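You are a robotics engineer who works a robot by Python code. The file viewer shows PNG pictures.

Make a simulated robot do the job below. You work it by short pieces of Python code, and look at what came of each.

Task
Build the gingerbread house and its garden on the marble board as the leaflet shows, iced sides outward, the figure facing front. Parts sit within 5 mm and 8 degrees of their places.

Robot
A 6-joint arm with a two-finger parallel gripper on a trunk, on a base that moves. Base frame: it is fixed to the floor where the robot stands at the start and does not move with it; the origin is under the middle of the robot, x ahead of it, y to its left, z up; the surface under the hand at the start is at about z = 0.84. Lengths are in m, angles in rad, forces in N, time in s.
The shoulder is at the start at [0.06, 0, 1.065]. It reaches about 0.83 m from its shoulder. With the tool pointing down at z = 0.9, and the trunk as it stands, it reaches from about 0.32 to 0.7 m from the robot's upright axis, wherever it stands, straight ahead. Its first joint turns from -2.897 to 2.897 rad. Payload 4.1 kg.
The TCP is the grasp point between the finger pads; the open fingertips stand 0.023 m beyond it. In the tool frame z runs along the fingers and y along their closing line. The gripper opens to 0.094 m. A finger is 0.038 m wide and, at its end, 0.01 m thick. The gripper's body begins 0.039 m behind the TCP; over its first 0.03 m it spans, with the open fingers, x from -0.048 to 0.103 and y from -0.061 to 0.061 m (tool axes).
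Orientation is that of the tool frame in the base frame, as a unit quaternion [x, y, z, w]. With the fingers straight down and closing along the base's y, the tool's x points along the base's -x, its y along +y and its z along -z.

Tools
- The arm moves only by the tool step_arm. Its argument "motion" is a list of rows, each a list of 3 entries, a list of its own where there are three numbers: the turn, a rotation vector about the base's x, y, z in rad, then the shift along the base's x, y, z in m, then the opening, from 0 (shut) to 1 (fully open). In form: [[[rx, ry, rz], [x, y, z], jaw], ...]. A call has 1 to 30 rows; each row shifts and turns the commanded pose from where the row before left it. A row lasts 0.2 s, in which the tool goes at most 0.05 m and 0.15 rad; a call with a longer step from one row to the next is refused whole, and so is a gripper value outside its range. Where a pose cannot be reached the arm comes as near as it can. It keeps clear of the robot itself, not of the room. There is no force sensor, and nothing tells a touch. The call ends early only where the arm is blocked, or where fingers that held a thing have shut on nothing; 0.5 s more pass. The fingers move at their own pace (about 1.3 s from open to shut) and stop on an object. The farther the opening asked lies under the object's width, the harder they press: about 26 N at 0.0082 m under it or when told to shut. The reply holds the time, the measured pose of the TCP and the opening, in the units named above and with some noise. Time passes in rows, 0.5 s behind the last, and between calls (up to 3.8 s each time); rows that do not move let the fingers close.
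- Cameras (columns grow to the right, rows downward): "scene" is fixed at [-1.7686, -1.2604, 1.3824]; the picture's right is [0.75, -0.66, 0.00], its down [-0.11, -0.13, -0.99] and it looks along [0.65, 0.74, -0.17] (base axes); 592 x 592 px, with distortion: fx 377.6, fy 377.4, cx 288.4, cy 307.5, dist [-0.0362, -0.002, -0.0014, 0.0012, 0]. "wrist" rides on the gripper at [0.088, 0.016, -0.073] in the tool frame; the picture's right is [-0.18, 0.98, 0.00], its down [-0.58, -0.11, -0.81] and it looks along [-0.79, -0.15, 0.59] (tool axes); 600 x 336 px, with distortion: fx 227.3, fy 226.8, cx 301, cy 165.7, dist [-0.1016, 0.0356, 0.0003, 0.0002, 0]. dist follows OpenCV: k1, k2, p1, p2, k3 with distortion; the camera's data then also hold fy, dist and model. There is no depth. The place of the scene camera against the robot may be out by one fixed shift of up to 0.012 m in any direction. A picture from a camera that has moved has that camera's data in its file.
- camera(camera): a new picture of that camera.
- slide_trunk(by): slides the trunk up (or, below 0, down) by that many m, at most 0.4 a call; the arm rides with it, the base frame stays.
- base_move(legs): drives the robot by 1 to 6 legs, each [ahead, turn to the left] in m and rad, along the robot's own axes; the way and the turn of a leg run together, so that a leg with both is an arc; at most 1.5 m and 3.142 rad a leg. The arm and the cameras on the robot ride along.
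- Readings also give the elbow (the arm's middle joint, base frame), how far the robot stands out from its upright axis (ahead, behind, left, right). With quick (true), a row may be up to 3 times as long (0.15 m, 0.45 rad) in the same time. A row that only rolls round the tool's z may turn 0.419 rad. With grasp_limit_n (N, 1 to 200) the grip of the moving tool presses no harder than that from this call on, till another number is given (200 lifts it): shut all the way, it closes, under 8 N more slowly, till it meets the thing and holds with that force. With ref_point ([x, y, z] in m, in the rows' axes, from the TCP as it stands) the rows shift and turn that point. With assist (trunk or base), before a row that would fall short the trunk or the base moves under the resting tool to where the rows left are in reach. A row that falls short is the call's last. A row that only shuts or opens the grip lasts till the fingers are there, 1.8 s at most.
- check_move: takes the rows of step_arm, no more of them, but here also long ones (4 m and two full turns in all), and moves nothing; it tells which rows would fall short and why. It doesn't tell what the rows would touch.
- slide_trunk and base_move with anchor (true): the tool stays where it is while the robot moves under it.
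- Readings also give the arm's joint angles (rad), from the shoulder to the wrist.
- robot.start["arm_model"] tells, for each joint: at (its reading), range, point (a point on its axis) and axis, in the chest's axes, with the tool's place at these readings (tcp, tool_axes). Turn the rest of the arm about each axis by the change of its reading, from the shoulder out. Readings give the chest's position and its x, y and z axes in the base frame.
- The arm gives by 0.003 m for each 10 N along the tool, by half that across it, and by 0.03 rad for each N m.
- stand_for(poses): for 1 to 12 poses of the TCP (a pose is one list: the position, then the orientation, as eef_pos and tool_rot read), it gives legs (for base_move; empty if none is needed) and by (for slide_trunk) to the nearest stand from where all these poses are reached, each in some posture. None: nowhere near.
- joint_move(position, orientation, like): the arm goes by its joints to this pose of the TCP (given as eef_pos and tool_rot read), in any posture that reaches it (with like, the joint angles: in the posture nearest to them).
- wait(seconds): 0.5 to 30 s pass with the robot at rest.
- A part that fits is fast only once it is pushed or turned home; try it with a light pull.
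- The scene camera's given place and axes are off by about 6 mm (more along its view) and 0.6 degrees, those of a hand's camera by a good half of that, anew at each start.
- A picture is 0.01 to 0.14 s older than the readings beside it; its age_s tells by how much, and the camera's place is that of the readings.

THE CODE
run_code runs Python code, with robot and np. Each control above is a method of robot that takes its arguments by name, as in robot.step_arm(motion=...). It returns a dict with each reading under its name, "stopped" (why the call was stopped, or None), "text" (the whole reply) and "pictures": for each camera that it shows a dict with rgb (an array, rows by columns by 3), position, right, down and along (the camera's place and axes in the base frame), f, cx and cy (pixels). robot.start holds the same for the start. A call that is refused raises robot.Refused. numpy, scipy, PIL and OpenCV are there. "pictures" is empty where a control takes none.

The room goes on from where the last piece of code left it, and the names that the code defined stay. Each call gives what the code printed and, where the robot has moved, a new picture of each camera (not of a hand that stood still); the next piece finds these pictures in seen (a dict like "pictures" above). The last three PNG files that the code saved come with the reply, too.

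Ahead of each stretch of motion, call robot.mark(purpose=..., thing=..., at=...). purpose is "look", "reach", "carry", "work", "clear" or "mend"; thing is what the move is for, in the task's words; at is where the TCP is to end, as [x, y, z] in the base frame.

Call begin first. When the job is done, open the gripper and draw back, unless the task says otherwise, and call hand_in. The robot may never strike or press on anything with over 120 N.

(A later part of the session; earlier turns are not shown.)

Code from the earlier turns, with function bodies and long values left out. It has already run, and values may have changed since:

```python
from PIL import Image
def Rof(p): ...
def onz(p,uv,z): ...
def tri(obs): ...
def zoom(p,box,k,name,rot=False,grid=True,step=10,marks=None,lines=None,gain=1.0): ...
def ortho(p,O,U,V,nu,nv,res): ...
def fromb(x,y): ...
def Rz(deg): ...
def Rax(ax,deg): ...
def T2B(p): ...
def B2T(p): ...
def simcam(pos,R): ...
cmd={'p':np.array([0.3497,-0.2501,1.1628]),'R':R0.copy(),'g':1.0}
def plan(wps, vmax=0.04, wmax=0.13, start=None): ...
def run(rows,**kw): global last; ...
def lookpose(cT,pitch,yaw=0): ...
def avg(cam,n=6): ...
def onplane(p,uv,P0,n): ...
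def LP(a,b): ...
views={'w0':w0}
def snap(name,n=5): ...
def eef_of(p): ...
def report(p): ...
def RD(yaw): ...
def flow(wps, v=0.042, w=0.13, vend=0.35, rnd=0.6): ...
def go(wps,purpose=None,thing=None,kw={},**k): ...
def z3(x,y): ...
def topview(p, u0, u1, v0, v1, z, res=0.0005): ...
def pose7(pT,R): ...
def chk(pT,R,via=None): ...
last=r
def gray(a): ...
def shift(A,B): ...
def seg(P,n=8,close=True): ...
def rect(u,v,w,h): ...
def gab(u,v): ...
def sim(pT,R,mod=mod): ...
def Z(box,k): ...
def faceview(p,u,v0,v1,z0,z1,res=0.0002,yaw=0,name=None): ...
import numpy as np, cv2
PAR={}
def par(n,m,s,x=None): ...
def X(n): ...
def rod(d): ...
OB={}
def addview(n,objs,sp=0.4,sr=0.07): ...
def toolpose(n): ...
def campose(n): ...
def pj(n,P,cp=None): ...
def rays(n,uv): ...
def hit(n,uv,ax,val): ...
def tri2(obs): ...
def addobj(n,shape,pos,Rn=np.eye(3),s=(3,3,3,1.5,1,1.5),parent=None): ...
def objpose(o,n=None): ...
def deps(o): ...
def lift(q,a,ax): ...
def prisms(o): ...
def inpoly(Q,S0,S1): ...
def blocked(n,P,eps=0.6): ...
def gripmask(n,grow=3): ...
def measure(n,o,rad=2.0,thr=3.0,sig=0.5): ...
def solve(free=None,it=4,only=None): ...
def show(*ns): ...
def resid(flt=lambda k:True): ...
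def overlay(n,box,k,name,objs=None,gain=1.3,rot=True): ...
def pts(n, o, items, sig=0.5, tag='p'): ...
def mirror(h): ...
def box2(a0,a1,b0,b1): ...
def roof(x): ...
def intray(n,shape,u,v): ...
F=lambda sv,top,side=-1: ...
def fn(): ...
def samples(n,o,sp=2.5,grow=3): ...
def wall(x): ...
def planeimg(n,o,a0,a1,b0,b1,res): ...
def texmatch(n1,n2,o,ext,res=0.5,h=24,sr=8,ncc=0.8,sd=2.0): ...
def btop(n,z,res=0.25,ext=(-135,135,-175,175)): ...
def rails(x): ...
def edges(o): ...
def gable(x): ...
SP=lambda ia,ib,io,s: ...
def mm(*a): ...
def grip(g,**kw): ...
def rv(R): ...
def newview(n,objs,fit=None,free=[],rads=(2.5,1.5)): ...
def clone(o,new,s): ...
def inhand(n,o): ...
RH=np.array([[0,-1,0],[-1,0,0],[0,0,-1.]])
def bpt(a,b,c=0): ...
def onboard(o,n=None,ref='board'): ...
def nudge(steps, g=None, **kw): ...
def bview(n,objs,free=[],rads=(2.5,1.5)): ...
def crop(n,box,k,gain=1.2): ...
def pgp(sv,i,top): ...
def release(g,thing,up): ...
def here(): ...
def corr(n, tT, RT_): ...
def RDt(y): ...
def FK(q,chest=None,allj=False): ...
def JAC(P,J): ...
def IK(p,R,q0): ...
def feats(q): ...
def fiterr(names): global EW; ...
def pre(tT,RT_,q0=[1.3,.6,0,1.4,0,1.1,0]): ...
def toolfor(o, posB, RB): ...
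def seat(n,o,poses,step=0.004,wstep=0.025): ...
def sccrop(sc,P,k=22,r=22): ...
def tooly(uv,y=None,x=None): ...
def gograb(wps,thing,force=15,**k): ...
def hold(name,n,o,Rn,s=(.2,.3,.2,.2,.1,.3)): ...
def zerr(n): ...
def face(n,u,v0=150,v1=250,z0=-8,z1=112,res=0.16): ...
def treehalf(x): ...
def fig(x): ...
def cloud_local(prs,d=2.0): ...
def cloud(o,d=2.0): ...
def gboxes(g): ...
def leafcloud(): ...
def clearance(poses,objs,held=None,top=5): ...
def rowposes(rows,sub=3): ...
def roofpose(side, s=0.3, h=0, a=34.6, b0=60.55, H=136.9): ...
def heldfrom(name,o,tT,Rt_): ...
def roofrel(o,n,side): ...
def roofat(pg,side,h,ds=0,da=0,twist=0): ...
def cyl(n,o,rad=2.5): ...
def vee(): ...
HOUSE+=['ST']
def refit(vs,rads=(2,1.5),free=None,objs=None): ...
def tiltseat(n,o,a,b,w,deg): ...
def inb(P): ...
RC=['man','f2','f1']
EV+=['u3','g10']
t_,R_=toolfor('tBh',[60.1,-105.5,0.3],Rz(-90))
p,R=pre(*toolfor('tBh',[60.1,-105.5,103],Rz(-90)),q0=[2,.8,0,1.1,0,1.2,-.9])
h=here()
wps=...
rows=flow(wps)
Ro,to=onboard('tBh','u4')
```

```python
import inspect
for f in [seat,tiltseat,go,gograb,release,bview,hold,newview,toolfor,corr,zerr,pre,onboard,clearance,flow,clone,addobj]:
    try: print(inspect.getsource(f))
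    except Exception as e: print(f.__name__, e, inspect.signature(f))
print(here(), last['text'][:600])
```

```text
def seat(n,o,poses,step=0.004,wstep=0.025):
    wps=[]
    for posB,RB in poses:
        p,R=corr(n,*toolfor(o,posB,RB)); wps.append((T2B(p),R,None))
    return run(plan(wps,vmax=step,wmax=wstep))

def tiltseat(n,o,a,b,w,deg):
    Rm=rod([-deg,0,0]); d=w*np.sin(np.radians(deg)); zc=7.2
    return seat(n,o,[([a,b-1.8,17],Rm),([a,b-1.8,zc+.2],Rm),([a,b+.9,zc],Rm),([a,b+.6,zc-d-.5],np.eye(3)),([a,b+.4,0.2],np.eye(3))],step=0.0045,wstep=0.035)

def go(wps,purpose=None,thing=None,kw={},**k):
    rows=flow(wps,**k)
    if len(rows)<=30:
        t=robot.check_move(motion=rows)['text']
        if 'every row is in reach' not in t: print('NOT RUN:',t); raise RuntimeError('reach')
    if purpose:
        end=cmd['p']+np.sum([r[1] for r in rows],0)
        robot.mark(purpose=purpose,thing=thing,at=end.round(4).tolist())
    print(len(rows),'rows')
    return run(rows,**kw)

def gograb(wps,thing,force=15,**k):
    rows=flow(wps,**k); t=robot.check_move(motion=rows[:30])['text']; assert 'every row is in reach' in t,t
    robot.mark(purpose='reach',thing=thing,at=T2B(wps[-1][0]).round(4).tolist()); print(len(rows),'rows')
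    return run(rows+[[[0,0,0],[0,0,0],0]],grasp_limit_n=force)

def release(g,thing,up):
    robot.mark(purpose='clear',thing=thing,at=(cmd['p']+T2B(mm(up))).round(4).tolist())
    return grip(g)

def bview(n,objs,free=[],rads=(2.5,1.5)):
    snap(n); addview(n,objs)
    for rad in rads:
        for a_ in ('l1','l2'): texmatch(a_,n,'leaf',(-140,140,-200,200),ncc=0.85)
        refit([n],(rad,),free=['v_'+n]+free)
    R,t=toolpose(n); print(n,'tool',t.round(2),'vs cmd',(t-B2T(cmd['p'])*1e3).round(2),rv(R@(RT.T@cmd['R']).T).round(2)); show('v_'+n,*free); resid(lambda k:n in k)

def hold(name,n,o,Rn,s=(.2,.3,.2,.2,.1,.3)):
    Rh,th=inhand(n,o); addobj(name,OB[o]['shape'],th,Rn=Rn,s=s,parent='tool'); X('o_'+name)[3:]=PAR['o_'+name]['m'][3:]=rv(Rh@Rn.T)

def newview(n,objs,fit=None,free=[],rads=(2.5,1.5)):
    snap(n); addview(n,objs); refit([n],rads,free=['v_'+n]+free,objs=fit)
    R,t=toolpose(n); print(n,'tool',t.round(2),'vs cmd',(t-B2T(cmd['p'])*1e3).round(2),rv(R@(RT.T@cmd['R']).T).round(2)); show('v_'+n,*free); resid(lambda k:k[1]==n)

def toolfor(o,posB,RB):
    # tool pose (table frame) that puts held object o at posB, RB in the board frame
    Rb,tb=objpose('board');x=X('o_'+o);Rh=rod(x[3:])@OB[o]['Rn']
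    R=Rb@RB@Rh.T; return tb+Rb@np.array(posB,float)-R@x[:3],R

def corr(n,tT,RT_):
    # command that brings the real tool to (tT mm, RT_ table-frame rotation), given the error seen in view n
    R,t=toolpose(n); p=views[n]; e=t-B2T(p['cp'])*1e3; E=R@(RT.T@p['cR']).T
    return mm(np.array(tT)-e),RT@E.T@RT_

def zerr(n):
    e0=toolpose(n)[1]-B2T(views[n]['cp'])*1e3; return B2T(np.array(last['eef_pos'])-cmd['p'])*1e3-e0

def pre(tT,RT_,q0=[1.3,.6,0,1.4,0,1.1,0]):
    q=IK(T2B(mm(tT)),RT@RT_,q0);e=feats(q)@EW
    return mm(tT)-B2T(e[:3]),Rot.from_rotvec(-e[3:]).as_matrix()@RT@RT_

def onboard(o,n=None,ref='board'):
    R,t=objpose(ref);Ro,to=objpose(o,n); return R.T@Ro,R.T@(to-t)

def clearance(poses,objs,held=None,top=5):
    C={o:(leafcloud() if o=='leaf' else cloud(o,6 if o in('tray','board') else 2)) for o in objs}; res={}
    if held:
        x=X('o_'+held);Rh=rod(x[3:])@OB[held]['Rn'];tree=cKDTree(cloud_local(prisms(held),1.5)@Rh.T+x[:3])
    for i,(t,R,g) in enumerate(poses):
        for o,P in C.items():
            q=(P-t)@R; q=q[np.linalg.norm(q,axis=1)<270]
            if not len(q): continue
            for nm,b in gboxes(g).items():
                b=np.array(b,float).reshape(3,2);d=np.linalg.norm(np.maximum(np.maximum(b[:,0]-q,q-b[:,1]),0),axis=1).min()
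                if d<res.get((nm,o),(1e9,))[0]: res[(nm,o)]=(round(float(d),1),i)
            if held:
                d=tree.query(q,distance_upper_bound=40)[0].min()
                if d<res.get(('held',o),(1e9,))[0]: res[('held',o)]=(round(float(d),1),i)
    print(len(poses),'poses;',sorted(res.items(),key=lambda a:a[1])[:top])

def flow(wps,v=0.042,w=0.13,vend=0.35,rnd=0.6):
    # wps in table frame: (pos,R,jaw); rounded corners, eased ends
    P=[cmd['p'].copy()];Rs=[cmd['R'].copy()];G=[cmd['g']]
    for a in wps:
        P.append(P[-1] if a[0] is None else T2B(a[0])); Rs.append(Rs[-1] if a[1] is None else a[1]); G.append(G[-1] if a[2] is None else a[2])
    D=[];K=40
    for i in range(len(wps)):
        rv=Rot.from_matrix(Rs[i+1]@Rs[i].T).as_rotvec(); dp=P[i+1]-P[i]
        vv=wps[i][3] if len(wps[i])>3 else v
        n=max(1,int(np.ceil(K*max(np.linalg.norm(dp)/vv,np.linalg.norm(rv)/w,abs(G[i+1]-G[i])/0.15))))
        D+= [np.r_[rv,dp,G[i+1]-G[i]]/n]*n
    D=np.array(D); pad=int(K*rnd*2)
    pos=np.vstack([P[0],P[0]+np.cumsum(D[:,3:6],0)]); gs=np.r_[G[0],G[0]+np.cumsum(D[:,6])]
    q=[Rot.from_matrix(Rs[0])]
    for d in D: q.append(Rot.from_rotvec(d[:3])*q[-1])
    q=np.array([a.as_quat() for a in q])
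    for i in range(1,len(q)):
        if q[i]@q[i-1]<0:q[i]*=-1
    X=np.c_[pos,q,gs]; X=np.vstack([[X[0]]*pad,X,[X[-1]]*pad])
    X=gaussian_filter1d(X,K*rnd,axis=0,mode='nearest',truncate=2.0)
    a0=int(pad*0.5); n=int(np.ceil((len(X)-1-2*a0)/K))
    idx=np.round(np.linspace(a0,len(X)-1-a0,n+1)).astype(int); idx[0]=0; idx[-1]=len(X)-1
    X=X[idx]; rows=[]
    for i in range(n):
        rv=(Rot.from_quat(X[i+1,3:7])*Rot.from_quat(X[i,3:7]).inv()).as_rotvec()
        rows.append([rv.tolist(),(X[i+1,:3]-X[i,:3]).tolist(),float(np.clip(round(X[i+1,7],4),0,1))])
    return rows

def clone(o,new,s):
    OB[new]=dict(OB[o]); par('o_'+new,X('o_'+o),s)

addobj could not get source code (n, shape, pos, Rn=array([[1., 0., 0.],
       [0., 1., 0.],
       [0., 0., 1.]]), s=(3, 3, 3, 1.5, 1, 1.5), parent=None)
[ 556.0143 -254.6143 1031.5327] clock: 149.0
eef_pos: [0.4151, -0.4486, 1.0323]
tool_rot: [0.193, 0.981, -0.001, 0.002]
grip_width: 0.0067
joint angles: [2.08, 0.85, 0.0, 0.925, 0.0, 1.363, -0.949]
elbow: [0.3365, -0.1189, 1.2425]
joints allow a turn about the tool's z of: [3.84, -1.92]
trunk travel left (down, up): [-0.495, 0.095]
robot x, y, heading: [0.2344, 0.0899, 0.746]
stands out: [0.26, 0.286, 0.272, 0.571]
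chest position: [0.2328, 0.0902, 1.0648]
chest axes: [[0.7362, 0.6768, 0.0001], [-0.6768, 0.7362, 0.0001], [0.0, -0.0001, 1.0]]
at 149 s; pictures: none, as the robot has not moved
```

```python
Q=Rz(-90) if np.allclose(Rz(-90),rod([0,0,-90])) else rod([0,0,-90])
print(Q.round(2))
R_,t_=onboard('tBh','u4');print(t_.round(2),rv(R_@Q.T).round(2))
R_,t_=onboard('TA');print(t_.round(2),rv(R_).round(2))
print(prisms('TA'),prisms('tBh'))
from PIL import Image
Image.fromarray(robot.camera(camera='wrist')['pictures']['wrist']['rgb']).resize((1200,672),Image.LANCZOS).save('a.png')
```

```text
[[ 0.  1.  0.]
 [-1.  0. -0.]
 [-0.  0.  1.]]
[  58.9  -105.91  103.55] [ 0.15 -0.02  0.43]
[  60.2  -105.75    0.86] [-0.1   0.04  0.08]
[([[[np.float64(35.87995821731765), 0], [np.float64(35.87995821731765), np.float64(12.625593596039941)], [np.float64(19.681414632542502), np.float64(38.895754972739915)], [np.float64(29.41374336873516), np.float64(38.895754972739915)], [np.float64(14.64412295622215), np.float64(66.66013705714771)], [np.float64(23.593638931714583), np.float64(66.66013705714771)], [np.float64(10.755428370056887), np.float64(95.14625686861869)], [np.float64(4.268446006846062), np.float64(95.14625686861869)], [np.float64(4.268446006846062), np.float64(48.262763565973586)], [np.float64(-4.268446006846062), np.float64(48.262763565973586)], [np.float64(-4.268446006846062), np.float64(95.14625686861869)], [np.float64(-10.755428370056887), np.float64(95.14625686861869)], [np.float64(-23.593638931714583), np.float64(66.66013705714771)], [np.float64(-14.64412295622215), np.float64(66.66013705714771)], [np.float64(-29.41374336873516), np.float64(38.895754972739915)], [np.float64(-19.681414632542502), np.float64(38.895754972739915)], [np.float64(-35.87995821731765), np.float64(12.625593596039941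)], [np.float64(-35.87995821731765), 0]]], np.float64(-3.2323027397095196), np.float64(3.2323027397095196), 0)] [([[[np.float64(4.199279484077188), np.float64(47.75729497134323)], [np.float64(4.199279484077188), 0], [np.float64(35.96559130297953), 0], [np.float64(35.96559130297953), np.float64(11.794608346904958)], [np.float64(19.75279587335065), np.float64(39.14450920118905)], [np.float64(29.078895855996535), np.float64(39.14450920118905)], [np.float64(14.842595703851751), np.float64(66.65018952573998)], [np.float64(23.605774938817902), np.float64(66.65018952573998)], [np.float64(10.800109441896387), np.float64(94.9101487042636)], [np.float64(-10.800109441896387), np.float64(94.9101487042636)], [np.float64(-23.605774938817902), np.float64(66.65018952573998)], [np.float64(-14.842595703851751), np.float64(66.65018952573998)], [np.float64(-29.078895855996535), np.float64(39.14450920118905)], [np.float64(-19.75279587335065), np.float64(39.14450920118905)], [np.float64(-35.96559130297953), np.float64(11.794608346904958)], [np.float64(-35.96559130297953), 0], [np.float64(-4.199279484077188), 0], [np.float64(-4.199279484077188), np.float64(47.75729497134323)]]], np.float64(-3.2570283466442316), np.float64(3.2570283466442316), 0)]
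at 149 s; pictures: a.png
```

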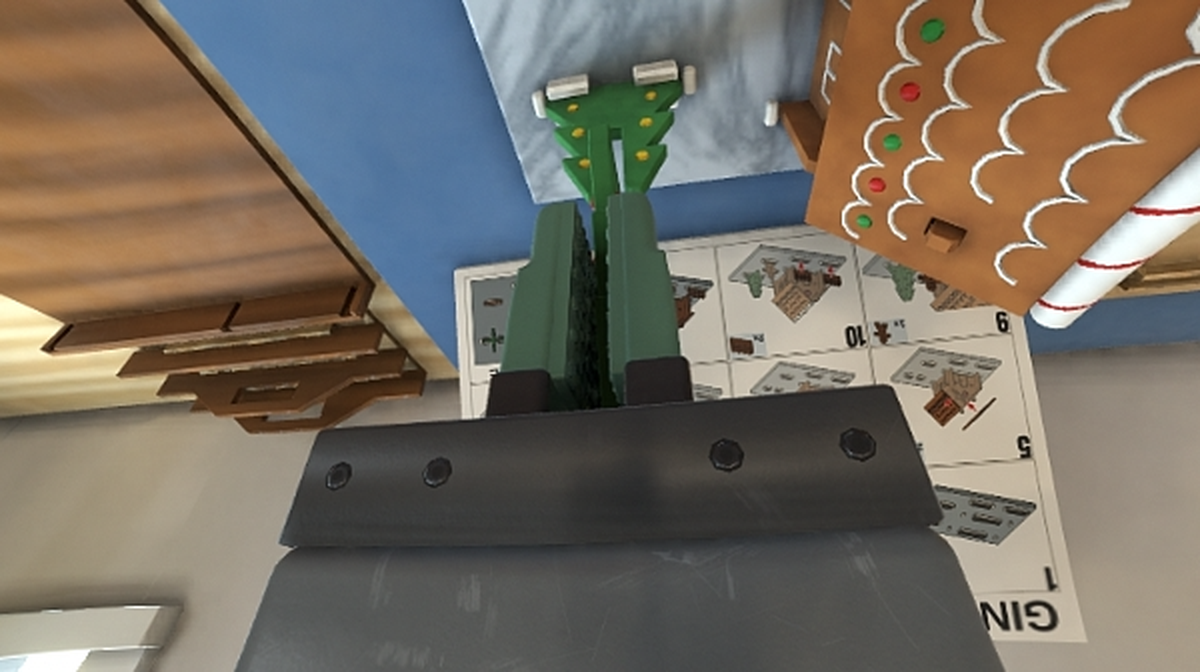

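```python
tt,RR_=toolfor('tBh',[60.2,-105.7,0.6],Q)
robot.mark(purpose='carry',thing='second tree half',at=T2B(mm(tt)).round(4).tolist())
r=seat('u4','tBh',[([60.2,-105.7,99],Q),([60.2,-105.7,56],Q)],step=0.009)
print(last['stopped'],zerr('u4').round(2),last['grip_width'])
```

```text
t 150.5 T pos [ 0.5593 -0.253   0.9849] err mm [1.9 1.  0.9] rot err deg [0.1  0.   0.66] grip 0.0067 stopped None
None [ 1.83  0.66 -0.78] 0.0067
at 151 s; pictures: scene, wrist
```

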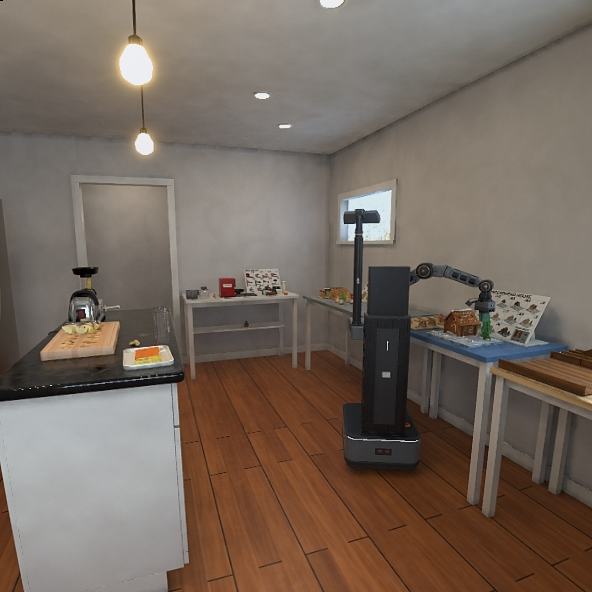

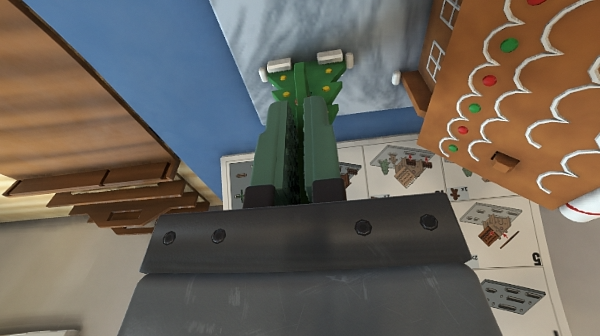

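```python
bview('u5',['board','rails','TA','tBh']+HOUSE,free=['o_tBh','o_TA'])
R_,t_=onboard('tBh','u5');print('tBh',t_.round(2),rv(R_@Q.T).round(2))
R_,t_=onboard('TA');print('TA',t_.round(2),rv(R_).round(2))
overlay('u5',(240,30,380,150),8,'a.png')
```

```text
u5 tool [ 558.87 -253.29  984.97] vs cmd [1.53 0.72 0.98] [ 0.14 -0.    0.75]
v_u5 [-0.22 -0.69 -0.33  0.08  0.01  0.08] +- [0.19 0.14 0.21 0.04 0.05 0.04]
o_tBh [-25.94   0.14  74.74  -0.39   0.09  -0.27] +- [0.18 0.13 0.2  0.22 0.1  0.25]
o_TA [  60.28 -105.49    0.89    0.08   -0.01    0.03] +- [0.07 0.09 0.09 0.09 0.06 0.08]
l1/u5/leaf 46 0.08; l2/u5/leaf 16 0.07; u5/board 61 0.26; u5/TA 67 0.35; u5/tBh 34 0.16
tBh [  61.74 -104.99   55.35] [ 0.34 -0.05  0.17]
TA [  60.28 -105.49    0.89] [ 0.08 -0.01  0.03]
at 151 s; pictures: a.png
```

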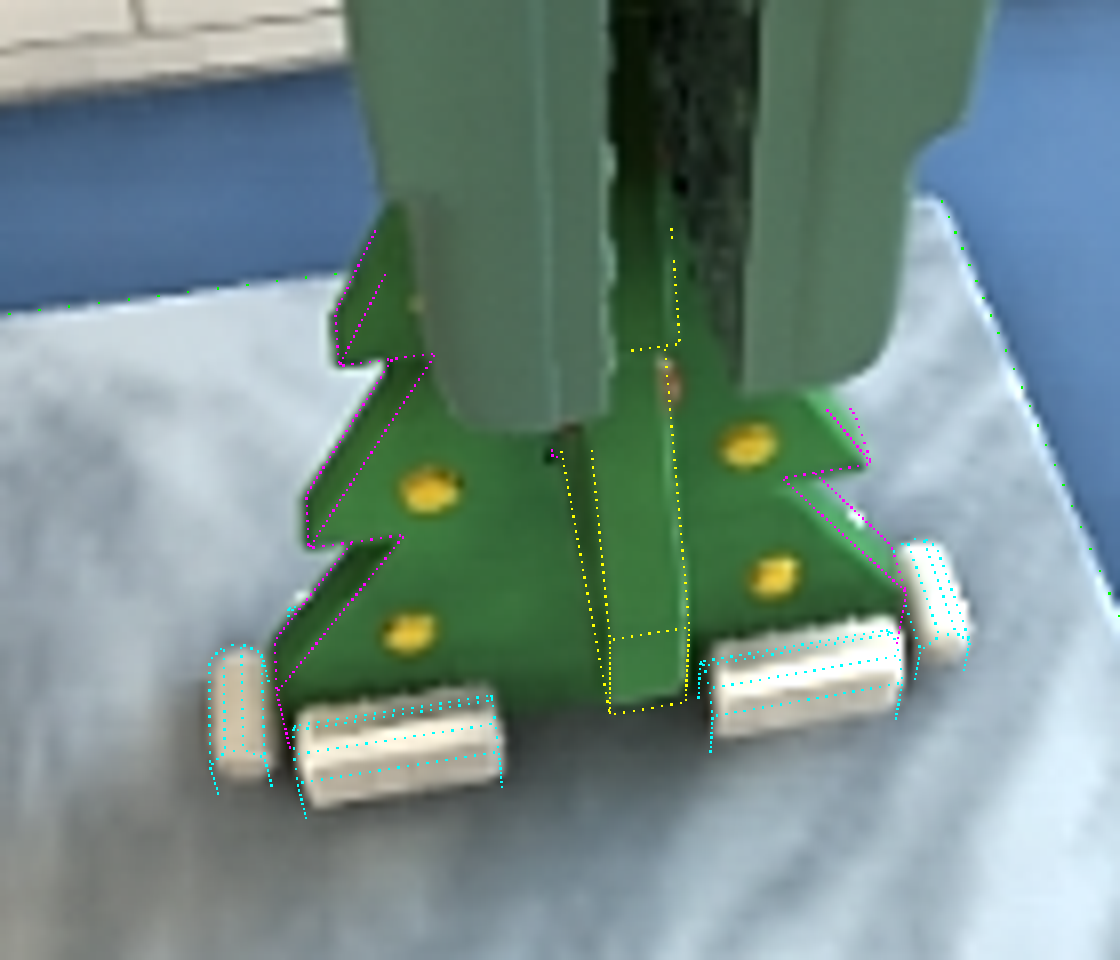

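```python
r=seat('u5','tBh',[([60.3,-105.55,51],Q)],step=0.003)
print(last['stopped'],zerr('u5').round(2),last['grip_width'])
```

```text
t 151.3 T pos [ 0.5575 -0.2537  0.9802] err mm [1.6 0.3 0.5] rot err deg [-0.05  0.09  0.97] grip 0.0067 stopped None
None [ 0.03 -0.4  -0.44] 0.0067
at 151 s; pictures: scene, wrist
```

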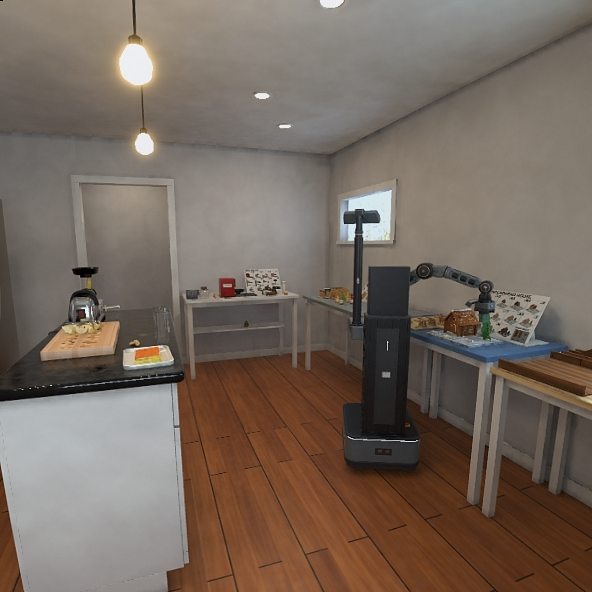

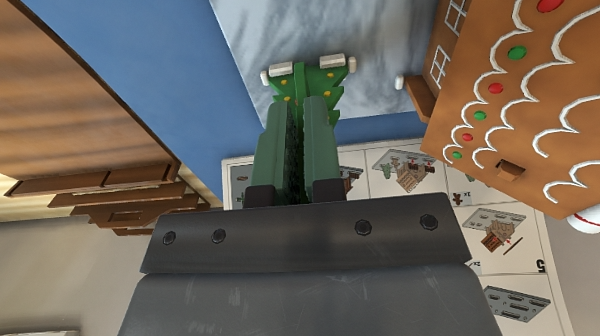

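```python
bview('u6',['board','rails','TA','tBh']+HOUSE,free=['o_tBh','o_TA'])
R_,t_=onboard('tBh','u6');print('tBh',t_.round(2),rv(R_@Q.T).round(2))
R_,t_=onboard('TA');print('TA',t_.round(2),rv(R_).round(2))
overlay('u6',(240,30,380,150),8,'a.png')
```

```text
u6 tool [ 558.01 -253.5   980.38] vs cmd [2.05 0.55 0.72] [-0.04  0.21  0.83]
v_u6 [ 0.49  0.18 -0.5  -0.01  0.11  0.  ] +- [0.18 0.13 0.2  0.04 0.05 0.04]
o_tBh [-26.02   0.17  74.69  -0.44   0.1   -0.34] +- [0.17 0.12 0.19 0.2  0.1  0.23]
o_TA [  60.27 -105.42    0.82    0.12   -0.      0.04] +- [0.07 0.08 0.08 0.07 0.06 0.08]
l1/u6/leaf 40 0.05; l2/u6/leaf 16 0.05; u6/board 60 0.12; u6/TA 72 0.17; u6/tBh 36 0.11
tBh [  60.62 -105.88   50.7 ] [-0.13  0.22  0.15]
TA [  60.27 -105.42    0.82] [ 0.12 -0.    0.04]
at 151 s; pictures: a.png
```

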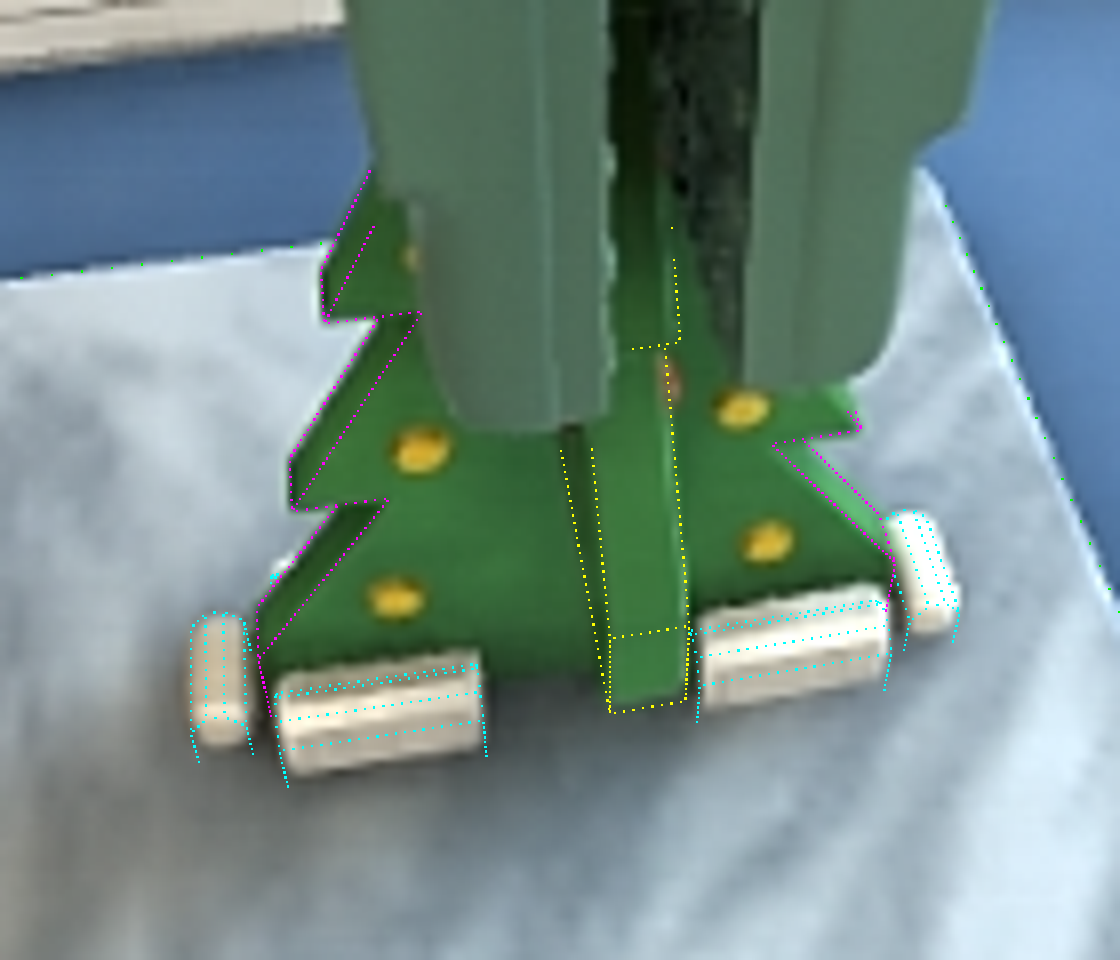

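```python
r=seat('u6','tBh',[([60.35,-105.55,48.6],Q),([60.3,-105.55,43],Q)],step=0.003)
e=zerr('u6');print(last['stopped'],e.round(2),last['grip_width'])
def wimg():
    return robot.camera(camera='wrist')['pictures']['wrist']['rgb']
im0=views['u6'].get('rgb') if isinstance(views['u6'],dict) else None
print(views['u6'].keys())
```

```text
t 152.2 T pos [ 0.5568 -0.2525  0.9727] err mm [1.4 1.3 0.8] rot err deg [-0.34 -0.07  0.54] grip 0.0067 stopped None
None [-0.61  0.75  0.12] 0.0067
dict_keys(['position', 'right', 'down', 'along', 'f', 'cx', 'cy', 'fy', 'dist', 'model', 'age_s', 'rgb', 'eef', 'Rt', 'cp', 'cR', 'g'])
at 152 s; pictures: scene, wrist
```

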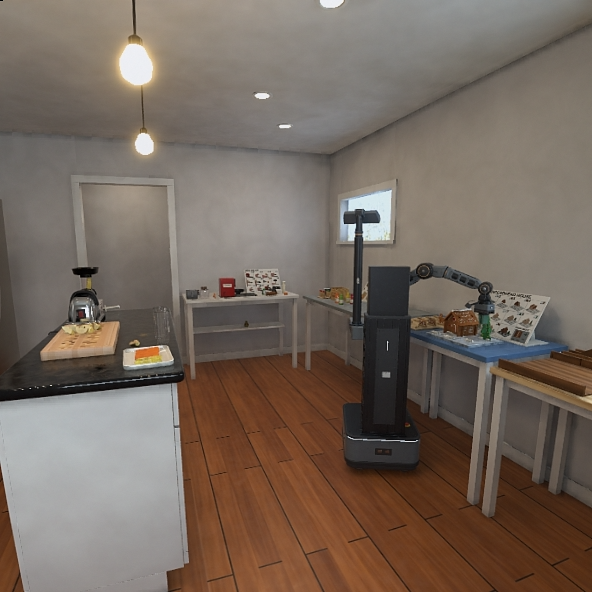

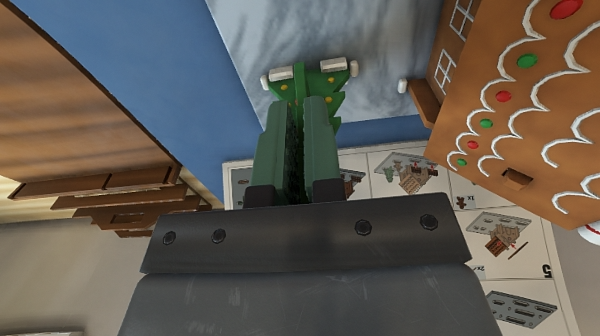

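```python
clone('tBh','tBh2',(.5,.2,1.5,.3,1.5,.2)); clone('TA','TA2',(.5,.5,.1,.3,1,.7))
bview('u7',['board','rails','TA2','tBh2']+HOUSE,free=['o_tBh2','o_TA2'])
R_,t_=onboard('tBh2','u7');print('tBh',t_.round(2),rv(R_@Q.T).round(2))
R_,t_=onboard('TA2');print('TA',t_.round(2),rv(R_).round(2))
overlay('u7',(240,30,380,150),8,'a.png')
```

```text
u7 tool [ 556.71 -253.51  973.21] vs cmd [1.35 0.31 1.35] [-0.32 -0.06  0.43]
v_u7 [ 0.45 -0.17  0.32  0.04  0.03 -0.06] +- [0.21 0.17 0.21 0.04 0.05 0.04]
o_tBh2 [-26.06   0.22  73.91  -0.51   0.39  -0.35] +- [0.42 0.12 0.96 0.24 1.29 0.18]
o_TA2 [  60.12 -105.74    0.81   -0.01   -0.22   -0.27] +- [0.28 0.18 0.1  0.19 0.4  0.43]
l1/u7/leaf 38 0.03; l2/u7/leaf 18 0.02; u7/board 59 0.09; u7/TA2 63 0.15; u7/tBh2 35 0.18
tBh [  59.99 -106.29   44.54] [-0.21  0.02 -0.39]
TA [  60.12 -105.74    0.81] [-0.01 -0.22 -0.27]
at 152 s; pictures: a.png
```

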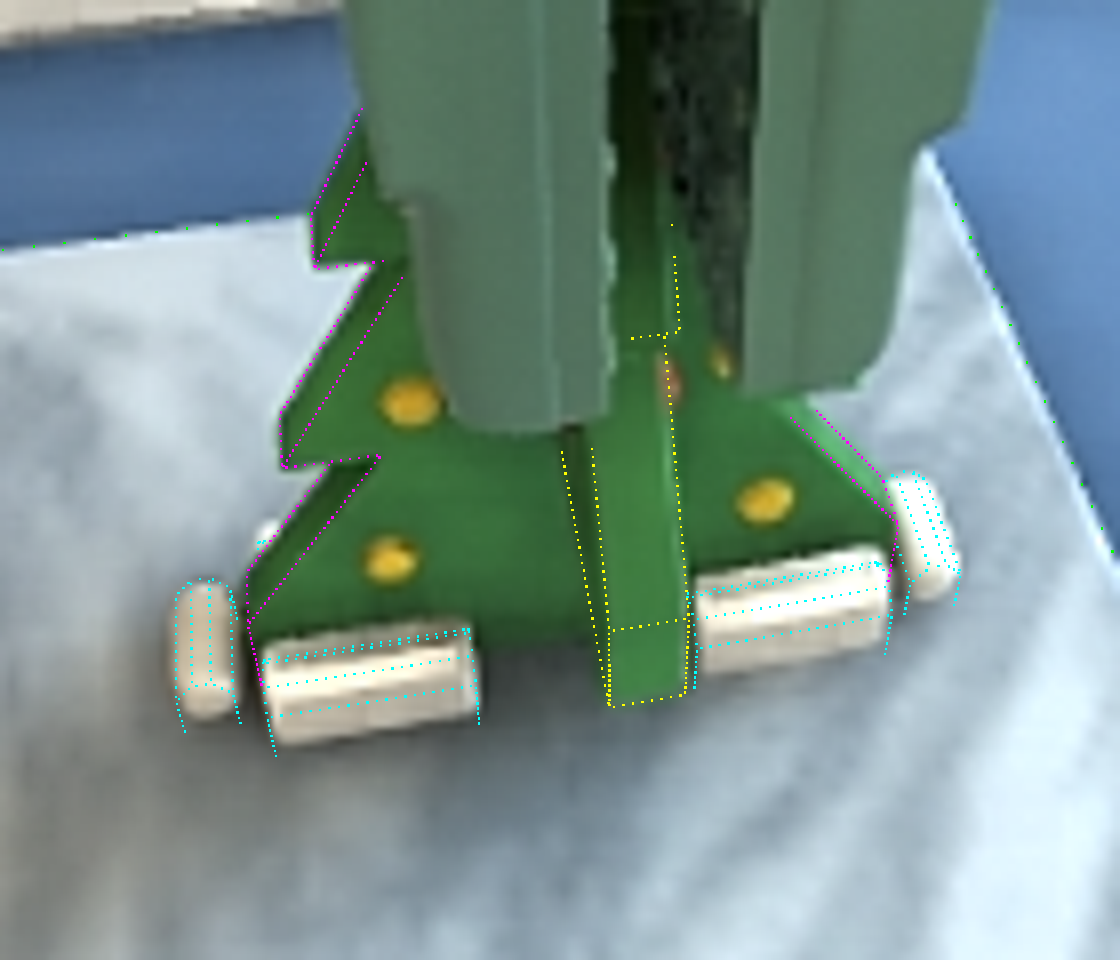

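```python
r=seat('u7','tBh',[([60.15,-105.8,38],Q),([60.1,-105.7,0.4],Q)],step=0.007)
e=zerr('u7');print(last['stopped'],e.round(2),last['grip_width'])
```

```text
t 154.5 T pos [ 0.558  -0.2522  0.9303] err mm [2.1 1.5 1.7] rot err deg [-0.11 -0.01  0.47] grip 0.0067 stopped None
None [0.78 1.18 0.32] 0.0067
at 155 s; pictures: scene, wrist
```

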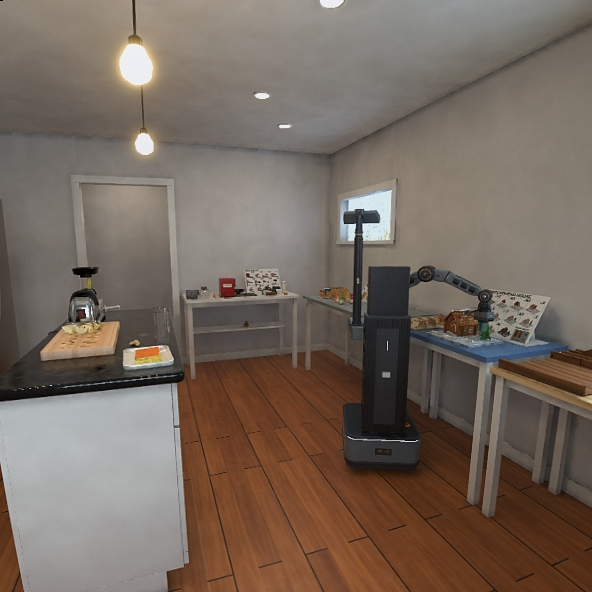

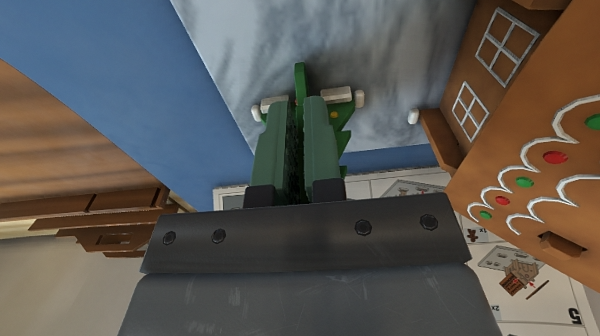

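```python
clone('tBh','tBh3',(.5,.2,1.5,.3,1.5,.2)); clone('TA','TA3',(.5,.5,.1,.3,1,.7))
bview('u8',['board','rails','TA3','tBh3']+HOUSE,free=['o_tBh3','o_TA3'])
R_,t_=onboard('tBh3','u8');print('tBh',t_.round(2),rv(R_@Q.T).round(2))
R_,t_=onboard('tBh','u8');print('tBh',t_.round(2),rv(R_@Q.T).round(2))
R_,t_=onboard('TA3');print('TA',t_.round(2),rv(R_).round(2))
overlay('u8',(235,45,375,175),8,'a.png')
for o in RC: print(o,objpose(o)[1].round(2),rv(objpose(o)[0]).round(2),OB[o])
print(prisms('man'));print(prisms('f2'));print(gboxes(7))
```

```text
u8 tool [ 557.73 -252.73  930.48] vs cmd [1.87 1.   1.85] [-0.01  0.06  0.47]
v_u8 [ 0.31 -0.45  0.22  0.01 -0.01 -0.03] +- [0.24 0.17 0.2  0.05 0.06 0.04]
o_tBh3 [-26.26   0.29  73.99  -0.55   0.41  -0.25] +- [0.42 0.13 0.95 0.25 1.05 0.18]
o_TA3 [  60.27 -105.15    0.83   -0.14    0.41   -0.27] +- [0.37 0.21 0.1  0.2  0.46 0.47]
l2/u8/leaf 14 0.04; u8/board 62 0.07; u8/TA3 62 0.21; u8/tBh3 35 0.16
tBh [  60.7  -104.47    1.55] [ 0.43  0.43 -0.04]
tBh [  60.46 -104.58    0.84] [0.32 0.12 0.04]
TA [  60.27 -105.15    0.83] [-0.14  0.41 -0.27]
man [659.71 197.06 847.36] [ 0.   -0.02  0.14] {'shape': 'fig', 'Rn': array([[1., 0., 0.],
       [0., 1., 0.],
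       [0., 0., 1.]]), 'parent': 'tray'}
f2 [585.6  196.9  847.34] [-0.   -0.22  0.19] {'shape': 'fence', 'Rn': array([[1., 0., 0.],
       [0., 1., 0.],
       [0., 0., 1.]]), 'parent': 'tray'}
f1 [511.67 196.93 847.33] [0.   0.02 0.01] {'shape': 'fence', 'Rn': array([[1., 0., 0.],
       [0., 1., 0.],
       [0., 0., 1.]]), 'parent': 'tray'}
[([[[0, 20], [6, 0], [np.float64(21.791751268797768), 0], [np.float64(21.791751268797768), 7], [np.float64(12.636876798589382), np.float64(30.625375215106995)], [np.float64(12.636876798589382), np.float64(41.13353725557627)], [np.float64(27.729292964490277), np.float64(38.838985296933316)], [np.float64(30.729292964490277), np.float64(43.838985296933316)], [np.float64(26.729292964490277), np.float64(50.838985296933316)], [6.5, np.float64(53.94067825104872)], [np.float64(7.083208391955105), np.float64(54.998812507733334)], [np.float64(9.7491999696167), np.float64(57.66480408539493)], [np.float64(11.460871927581845), np.float64(61.024149452075896)], [np.float64(12.050673888685125), np.float64(64.74801247735003)], [np.float64(11.460871927581845), np.float64(68.47187550262417)], [np.float64(9.7491999696167), np.float64(71.83122086930514)], [np.float64(7.083208391955105), np.float64(74.49721244696673)], [np.float64(3.7238630252741376), np.float64(76.20888440493188)], [0, np.float64(76.79868636603516)], [np.float64(-3.7238630252741376), np.float64(76.20888440493188)], [np.float64(-7.083208391955105), np.float64(74.49721244696673)], [np.float64(-9.7491999696167), np.float64(71.83122086930514)], [np.float64(-11.460871927581845), np.float64(68.47187550262417)], [np.float64(-12.050673888685125), np.float64(64.74801247735003)], [np.float64(-11.460871927581845), np.float64(61.024149452075896)], [np.float64(-9.7491999696167), np.float64(57.66480408539493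)], [np.float64(-7.083208391955105), np.float64(54.998812507733334)], [-6.5, np.float64(53.94067825104872)], [np.float64(-26.729292964490277), np.float64(50.838985296933316)], [np.float64(-30.729292964490277), np.float64(43.838985296933316)], [np.float64(-27.729292964490277), np.float64(38.838985296933316)], [np.float64(-12.636876798589382), np.float64(41.13353725557627)], [np.float64(-12.636876798589382), np.float64(30.625375215106995)], [np.float64(-21.791751268797768), 7], [np.float64(-21.791751268797768), 0], [-6, 0]]], np.float64(-3.296325264313955), np.float64(3.296325264313955), 0)]
[([[[np.float64(31.636194211034773), 0], [np.float64(31.636194211034773), np.float64(35.62223520416465)], [np.float64(23.72714565827608), np.float64(42.20353702130562)], [np.float64(15.818097105517387), np.float64(35.62223520416465)], [np.float64(7.909048552758693), np.float64(42.20353702130562)], [0, np.float64(35.62223520416465)], [np.float64(-7.909048552758693), np.float64(42.20353702130562)], [np.float64(-15.818097105517387), np.float64(35.62223520416465)], [np.float64(-23.72714565827608), np.float64(42.20353702130562)], [np.float64(-31.636194211034773), np.float64(35.62223520416465)], [np.float64(-31.636194211034773), 0]]], np.float64(-3.3048295191531123), np.float64(3.3048295191531123), 0)]
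{'rail': (-25, 25, -48, 48, -58, -39), 'house': (-28, 28, -48, 48, -88, -58), 'bulge': (-48, -25, -30, 30, -88, -48), 'cam': (70, 105, -10, 42, -95, -58), 'brk': (25, 90, -10, 35, -100, -76), 'wrist': (-40, 40, -40, 40, -212, -88), 'tip1': (-19, 19, 3.5, 13.5, 5, 23), 'fin1': (-19, 19, 3.5, 16.5, -28, 5), 'car1': (-21, 21, 3.5, 17.5, -50, -26), 'tip-1': (-19, 19, -13.5, -3.5, 5, 23), 'fin-1': (-19, 19, -16.5, -3.5, -28, 5), 'car-1': (-21, 21, -17.5, -3.5, -50, -26)}
at 155 s; pictures: a.png
```

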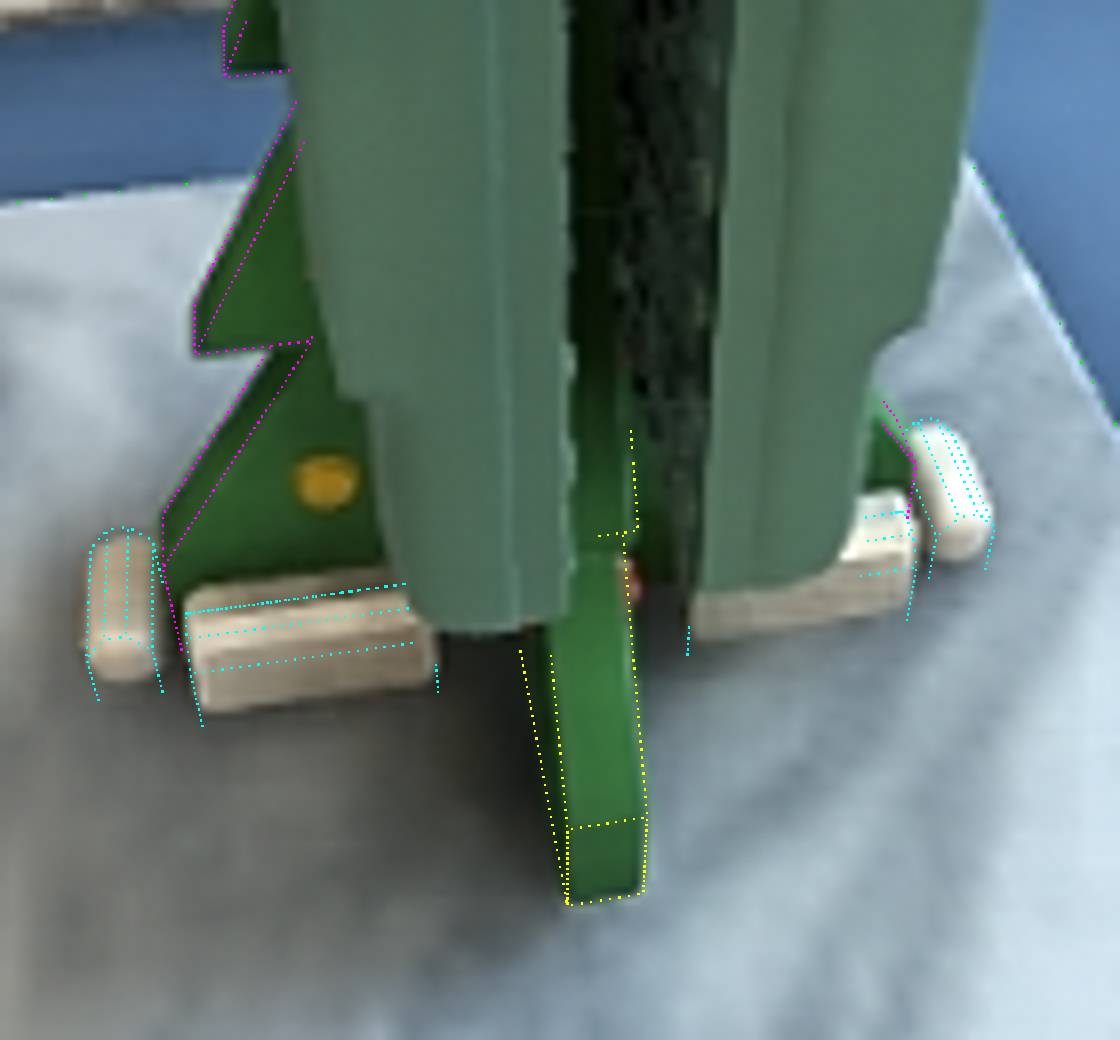

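```python
views['u8']['q']=last['joint angles']
addobj('TB','treeB',[60.4,-104.9,0.8],Rn=Q,s=(1,1,.7,1,1,1.5),parent='board')
h=here();print(h)
Rm,tm=objpose('man')
p1,R1=pre(tm+[0,0,112],RDt(90),q0=last['joint angles']);print(p1*1e3)
wps=[(mm(h+[-1.5,0,50]),None,0.3,0.03),(mm([h[0]-3,h[1]+25,1045]),RD(10),0.3),(mm([585,-90,1062]),RD(42),0.3),(mm([645,150,1030]),RD(85),0.3),(p1+mm([0,0,25]),R1,0.3),(p1,R1,0.3,0.025)]
g0=cmd['g'];cmd['g']=0.28
rows=flow(wps);print(len(rows));clearance(rowposes(rows),HOUSE+['TA','TB','leaf','tray']+RC,top=10);print(robot.check_move(motion=rows[:30])['text'])
cmd['g']=g0
```

```text
[ 555.8544 -253.726   928.633 ]
[658.1804 196.7198 958.5244]
18
54 poses; [(('tip1', 'TA'), (5.2, 0)), (('fin1', 'TA'), (5.3, 0)), (('tip-1', 'TA'), (5.8, 0)), (('fin-1', 'TA'), (5.8, 0)), (('car1', 'TA'), (9.2, 0)), (('tip1', 'TB'), (9.3, 0)), (('fin1', 'TB'), (9.3, 2)), (('car-1', 'TA'), (9.5, 0)), (('tip-1', 'TB'), (9.9, 5)), (('fin-1', 'TB'), (10.8, 0))]
every row is in reach
at 155 s; pictures: scene, wrist
```

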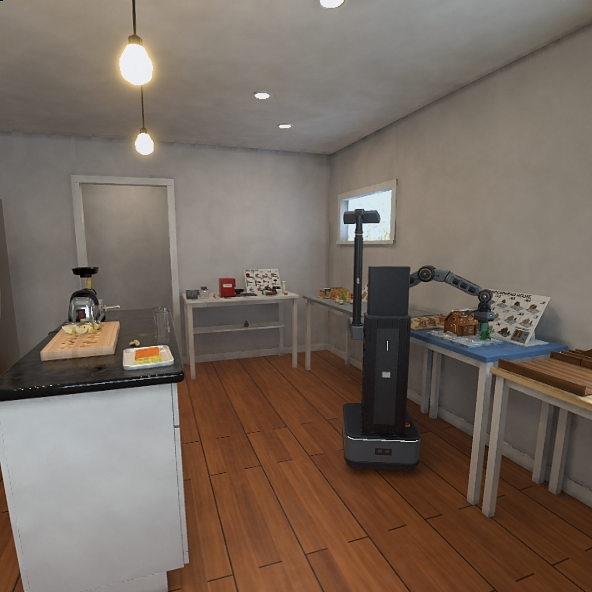

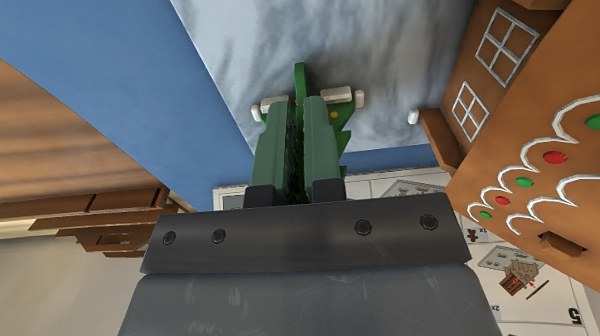

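```python
cmd['g']=0.28
rows=flow(wps);clearance(rowposes(rows),HOUSE+['leaf','tray']+RC,top=8)
cmd['g']=g0
Rb,tb=objpose('board')
for yaw in (90,-90):
    for nm,pb in (('fig',[-55.35,-100.15,60]),('fL',[-100.3,118.5,41]),('fR',[-100.3,1.7,41])):
        print(yaw,nm,end=' ');clearance([(tb+Rb@np.array(pb),Rb@RDt(yaw),28)],HOUSE+['TA','TB','leaf'],top=4)
```

```text
54 poses; [(('tip-1', 'man'), (14.7, 53)), (('tip1', 'man'), (16.8, 53)), (('tip-1', 'ST'), (27.2, 27)), (('tip1', 'ST'), (28.2, 22)), (('fin-1', 'man'), (30.8, 53)), (('fin1', 'man'), (31.9, 53)), (('tip-1', 'RL'), (37.4, 28)), (('tip1', 'RR2'), (37.7, 21))]
90 fig 1 poses; [(('bulge', 'RR2'), (51.9, 0)), (('rail', 'TB'), (53.2, 0)), (('tip-1', 'TB'), (60.9, 0)), (('house', 'TB'), (61.1, 0))]
90 fL 1 poses; [(('rail', 'WL'), (11.8, 0)), (('rail', 'RL'), (12.3, 0)), (('house', 'RL'), (12.4, 0)), (('wrist', 'RL'), (20.6, 0))]
90 fR 1 poses; [(('rail', 'RR2'), (11.7, 0)), (('house', 'RR2'), (11.7, 0)), (('rail', 'WR'), (13.6, 0)), (('wrist', 'RR2'), (19.6, 0))]
-90 fig 1 poses; [(('cam', 'Fr4'), (14.3, 0)), (('cam', 'RR2'), (18.6, 0)), (('brk', 'Fr4'), (35.4, 0)), (('cam', 'WR'), (41.3, 0))]
-90 fL 1 poses; [(('rail', 'WL'), (11.8, 0)), (('rail', 'RL'), (12.3, 0)), (('house', 'RL'), (12.4, 0)), (('wrist', 'RL'), (20.6, 0))]
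-90 fR 1 poses; [(('rail', 'RR2'), (11.7, 0)), (('house', 'RR2'), (11.7, 0)), (('rail', 'WR'), (13.6, 0)), (('cam', 'RL'), (18.4, 0))]
at 155 s; pictures: none, as the robot has not moved
```

```python
release(0.28,'tree',(-1.5,0,50))
r=go(wps,'reach','figure')
```

```text
t 155.5 T pos [ 0.5596 -0.2521  0.9301] err mm [3.7 1.6 1.5] rot err deg [-0.02  0.12  0.47] grip 0.0267 stopped None
18 rows
t 159.6 T pos [0.6607 0.1989 0.961 ] err mm [2.5 2.2 2.5] rot err deg [-0.16 -0.12  0.64] grip 0.0267 stopped None
at 160 s; pictures: scene, wrist
```

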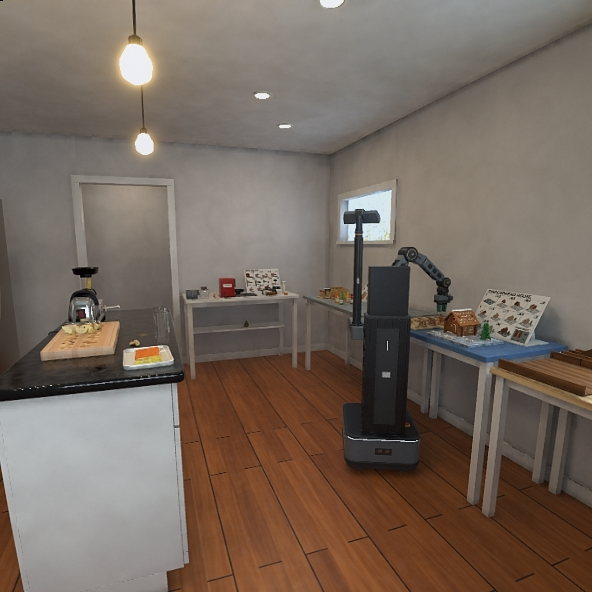

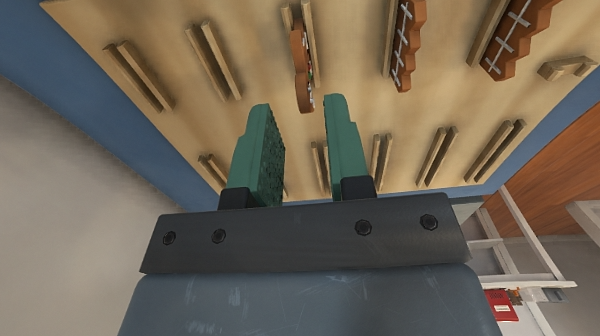

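```python
RC=['f2','f1']
clone('man','manb',(.7,.2,.1,.03,.7,.7))
newview('m1',['tray','manb']+RC,free=['o_manb']);views['m1']['q']=last['joint angles']
print(objpose('manb')[1].round(2),rv(objpose('manb')[0]).round(2))
overlay('m1',(240,0,380,130),8,'a.png')
```

```text
m1 tool [661.03 199.13 960.92] vs cmd [2.85 2.41 2.39] [-0.06 -0.14  0.64]
v_m1 [0.03 0.37 0.12 0.07 0.01 0.  ] +- [0.1  0.11 0.11 0.04 0.03 0.03]
o_manb [ 36.8  -99.79   0.03   0.     0.25   0.5 ] +- [0.16 0.19 0.1  0.03 0.21 0.27]
m1/tray 145 0.18; m1/manb 48 0.36; m1/f2 69 0.19; m1/f1 51 0.21
[659.17 197.12 847.37] [0.   0.25 0.6 ]
at 160 s; pictures: a.png
```

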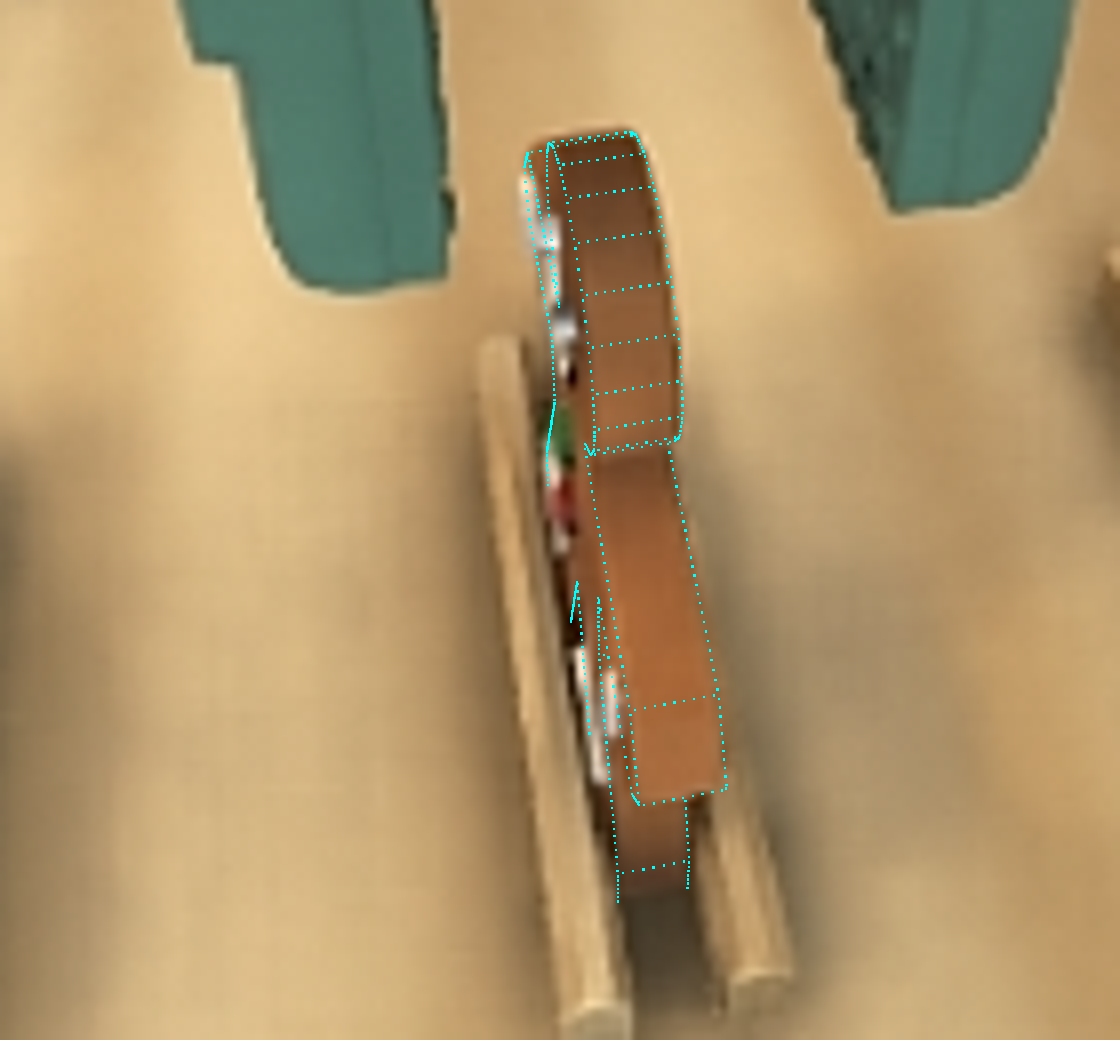

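```python
p,R=corr('m1',[659.6,197.2,907.4],RDt(90.2))
r=gograb([(p+mm([0,0,30]),R,0.28,0.02),(p,R,0.28,0.02)],'figure')
```

```text
4 rows
t 162.7 T pos [0.6603 0.1963 0.907 ] err mm [3.5 1.5 2. ] rot err deg [-0.18  0.08  0.61] grip 0.0067 stopped None
at 163 s; pictures: scene, wrist
```

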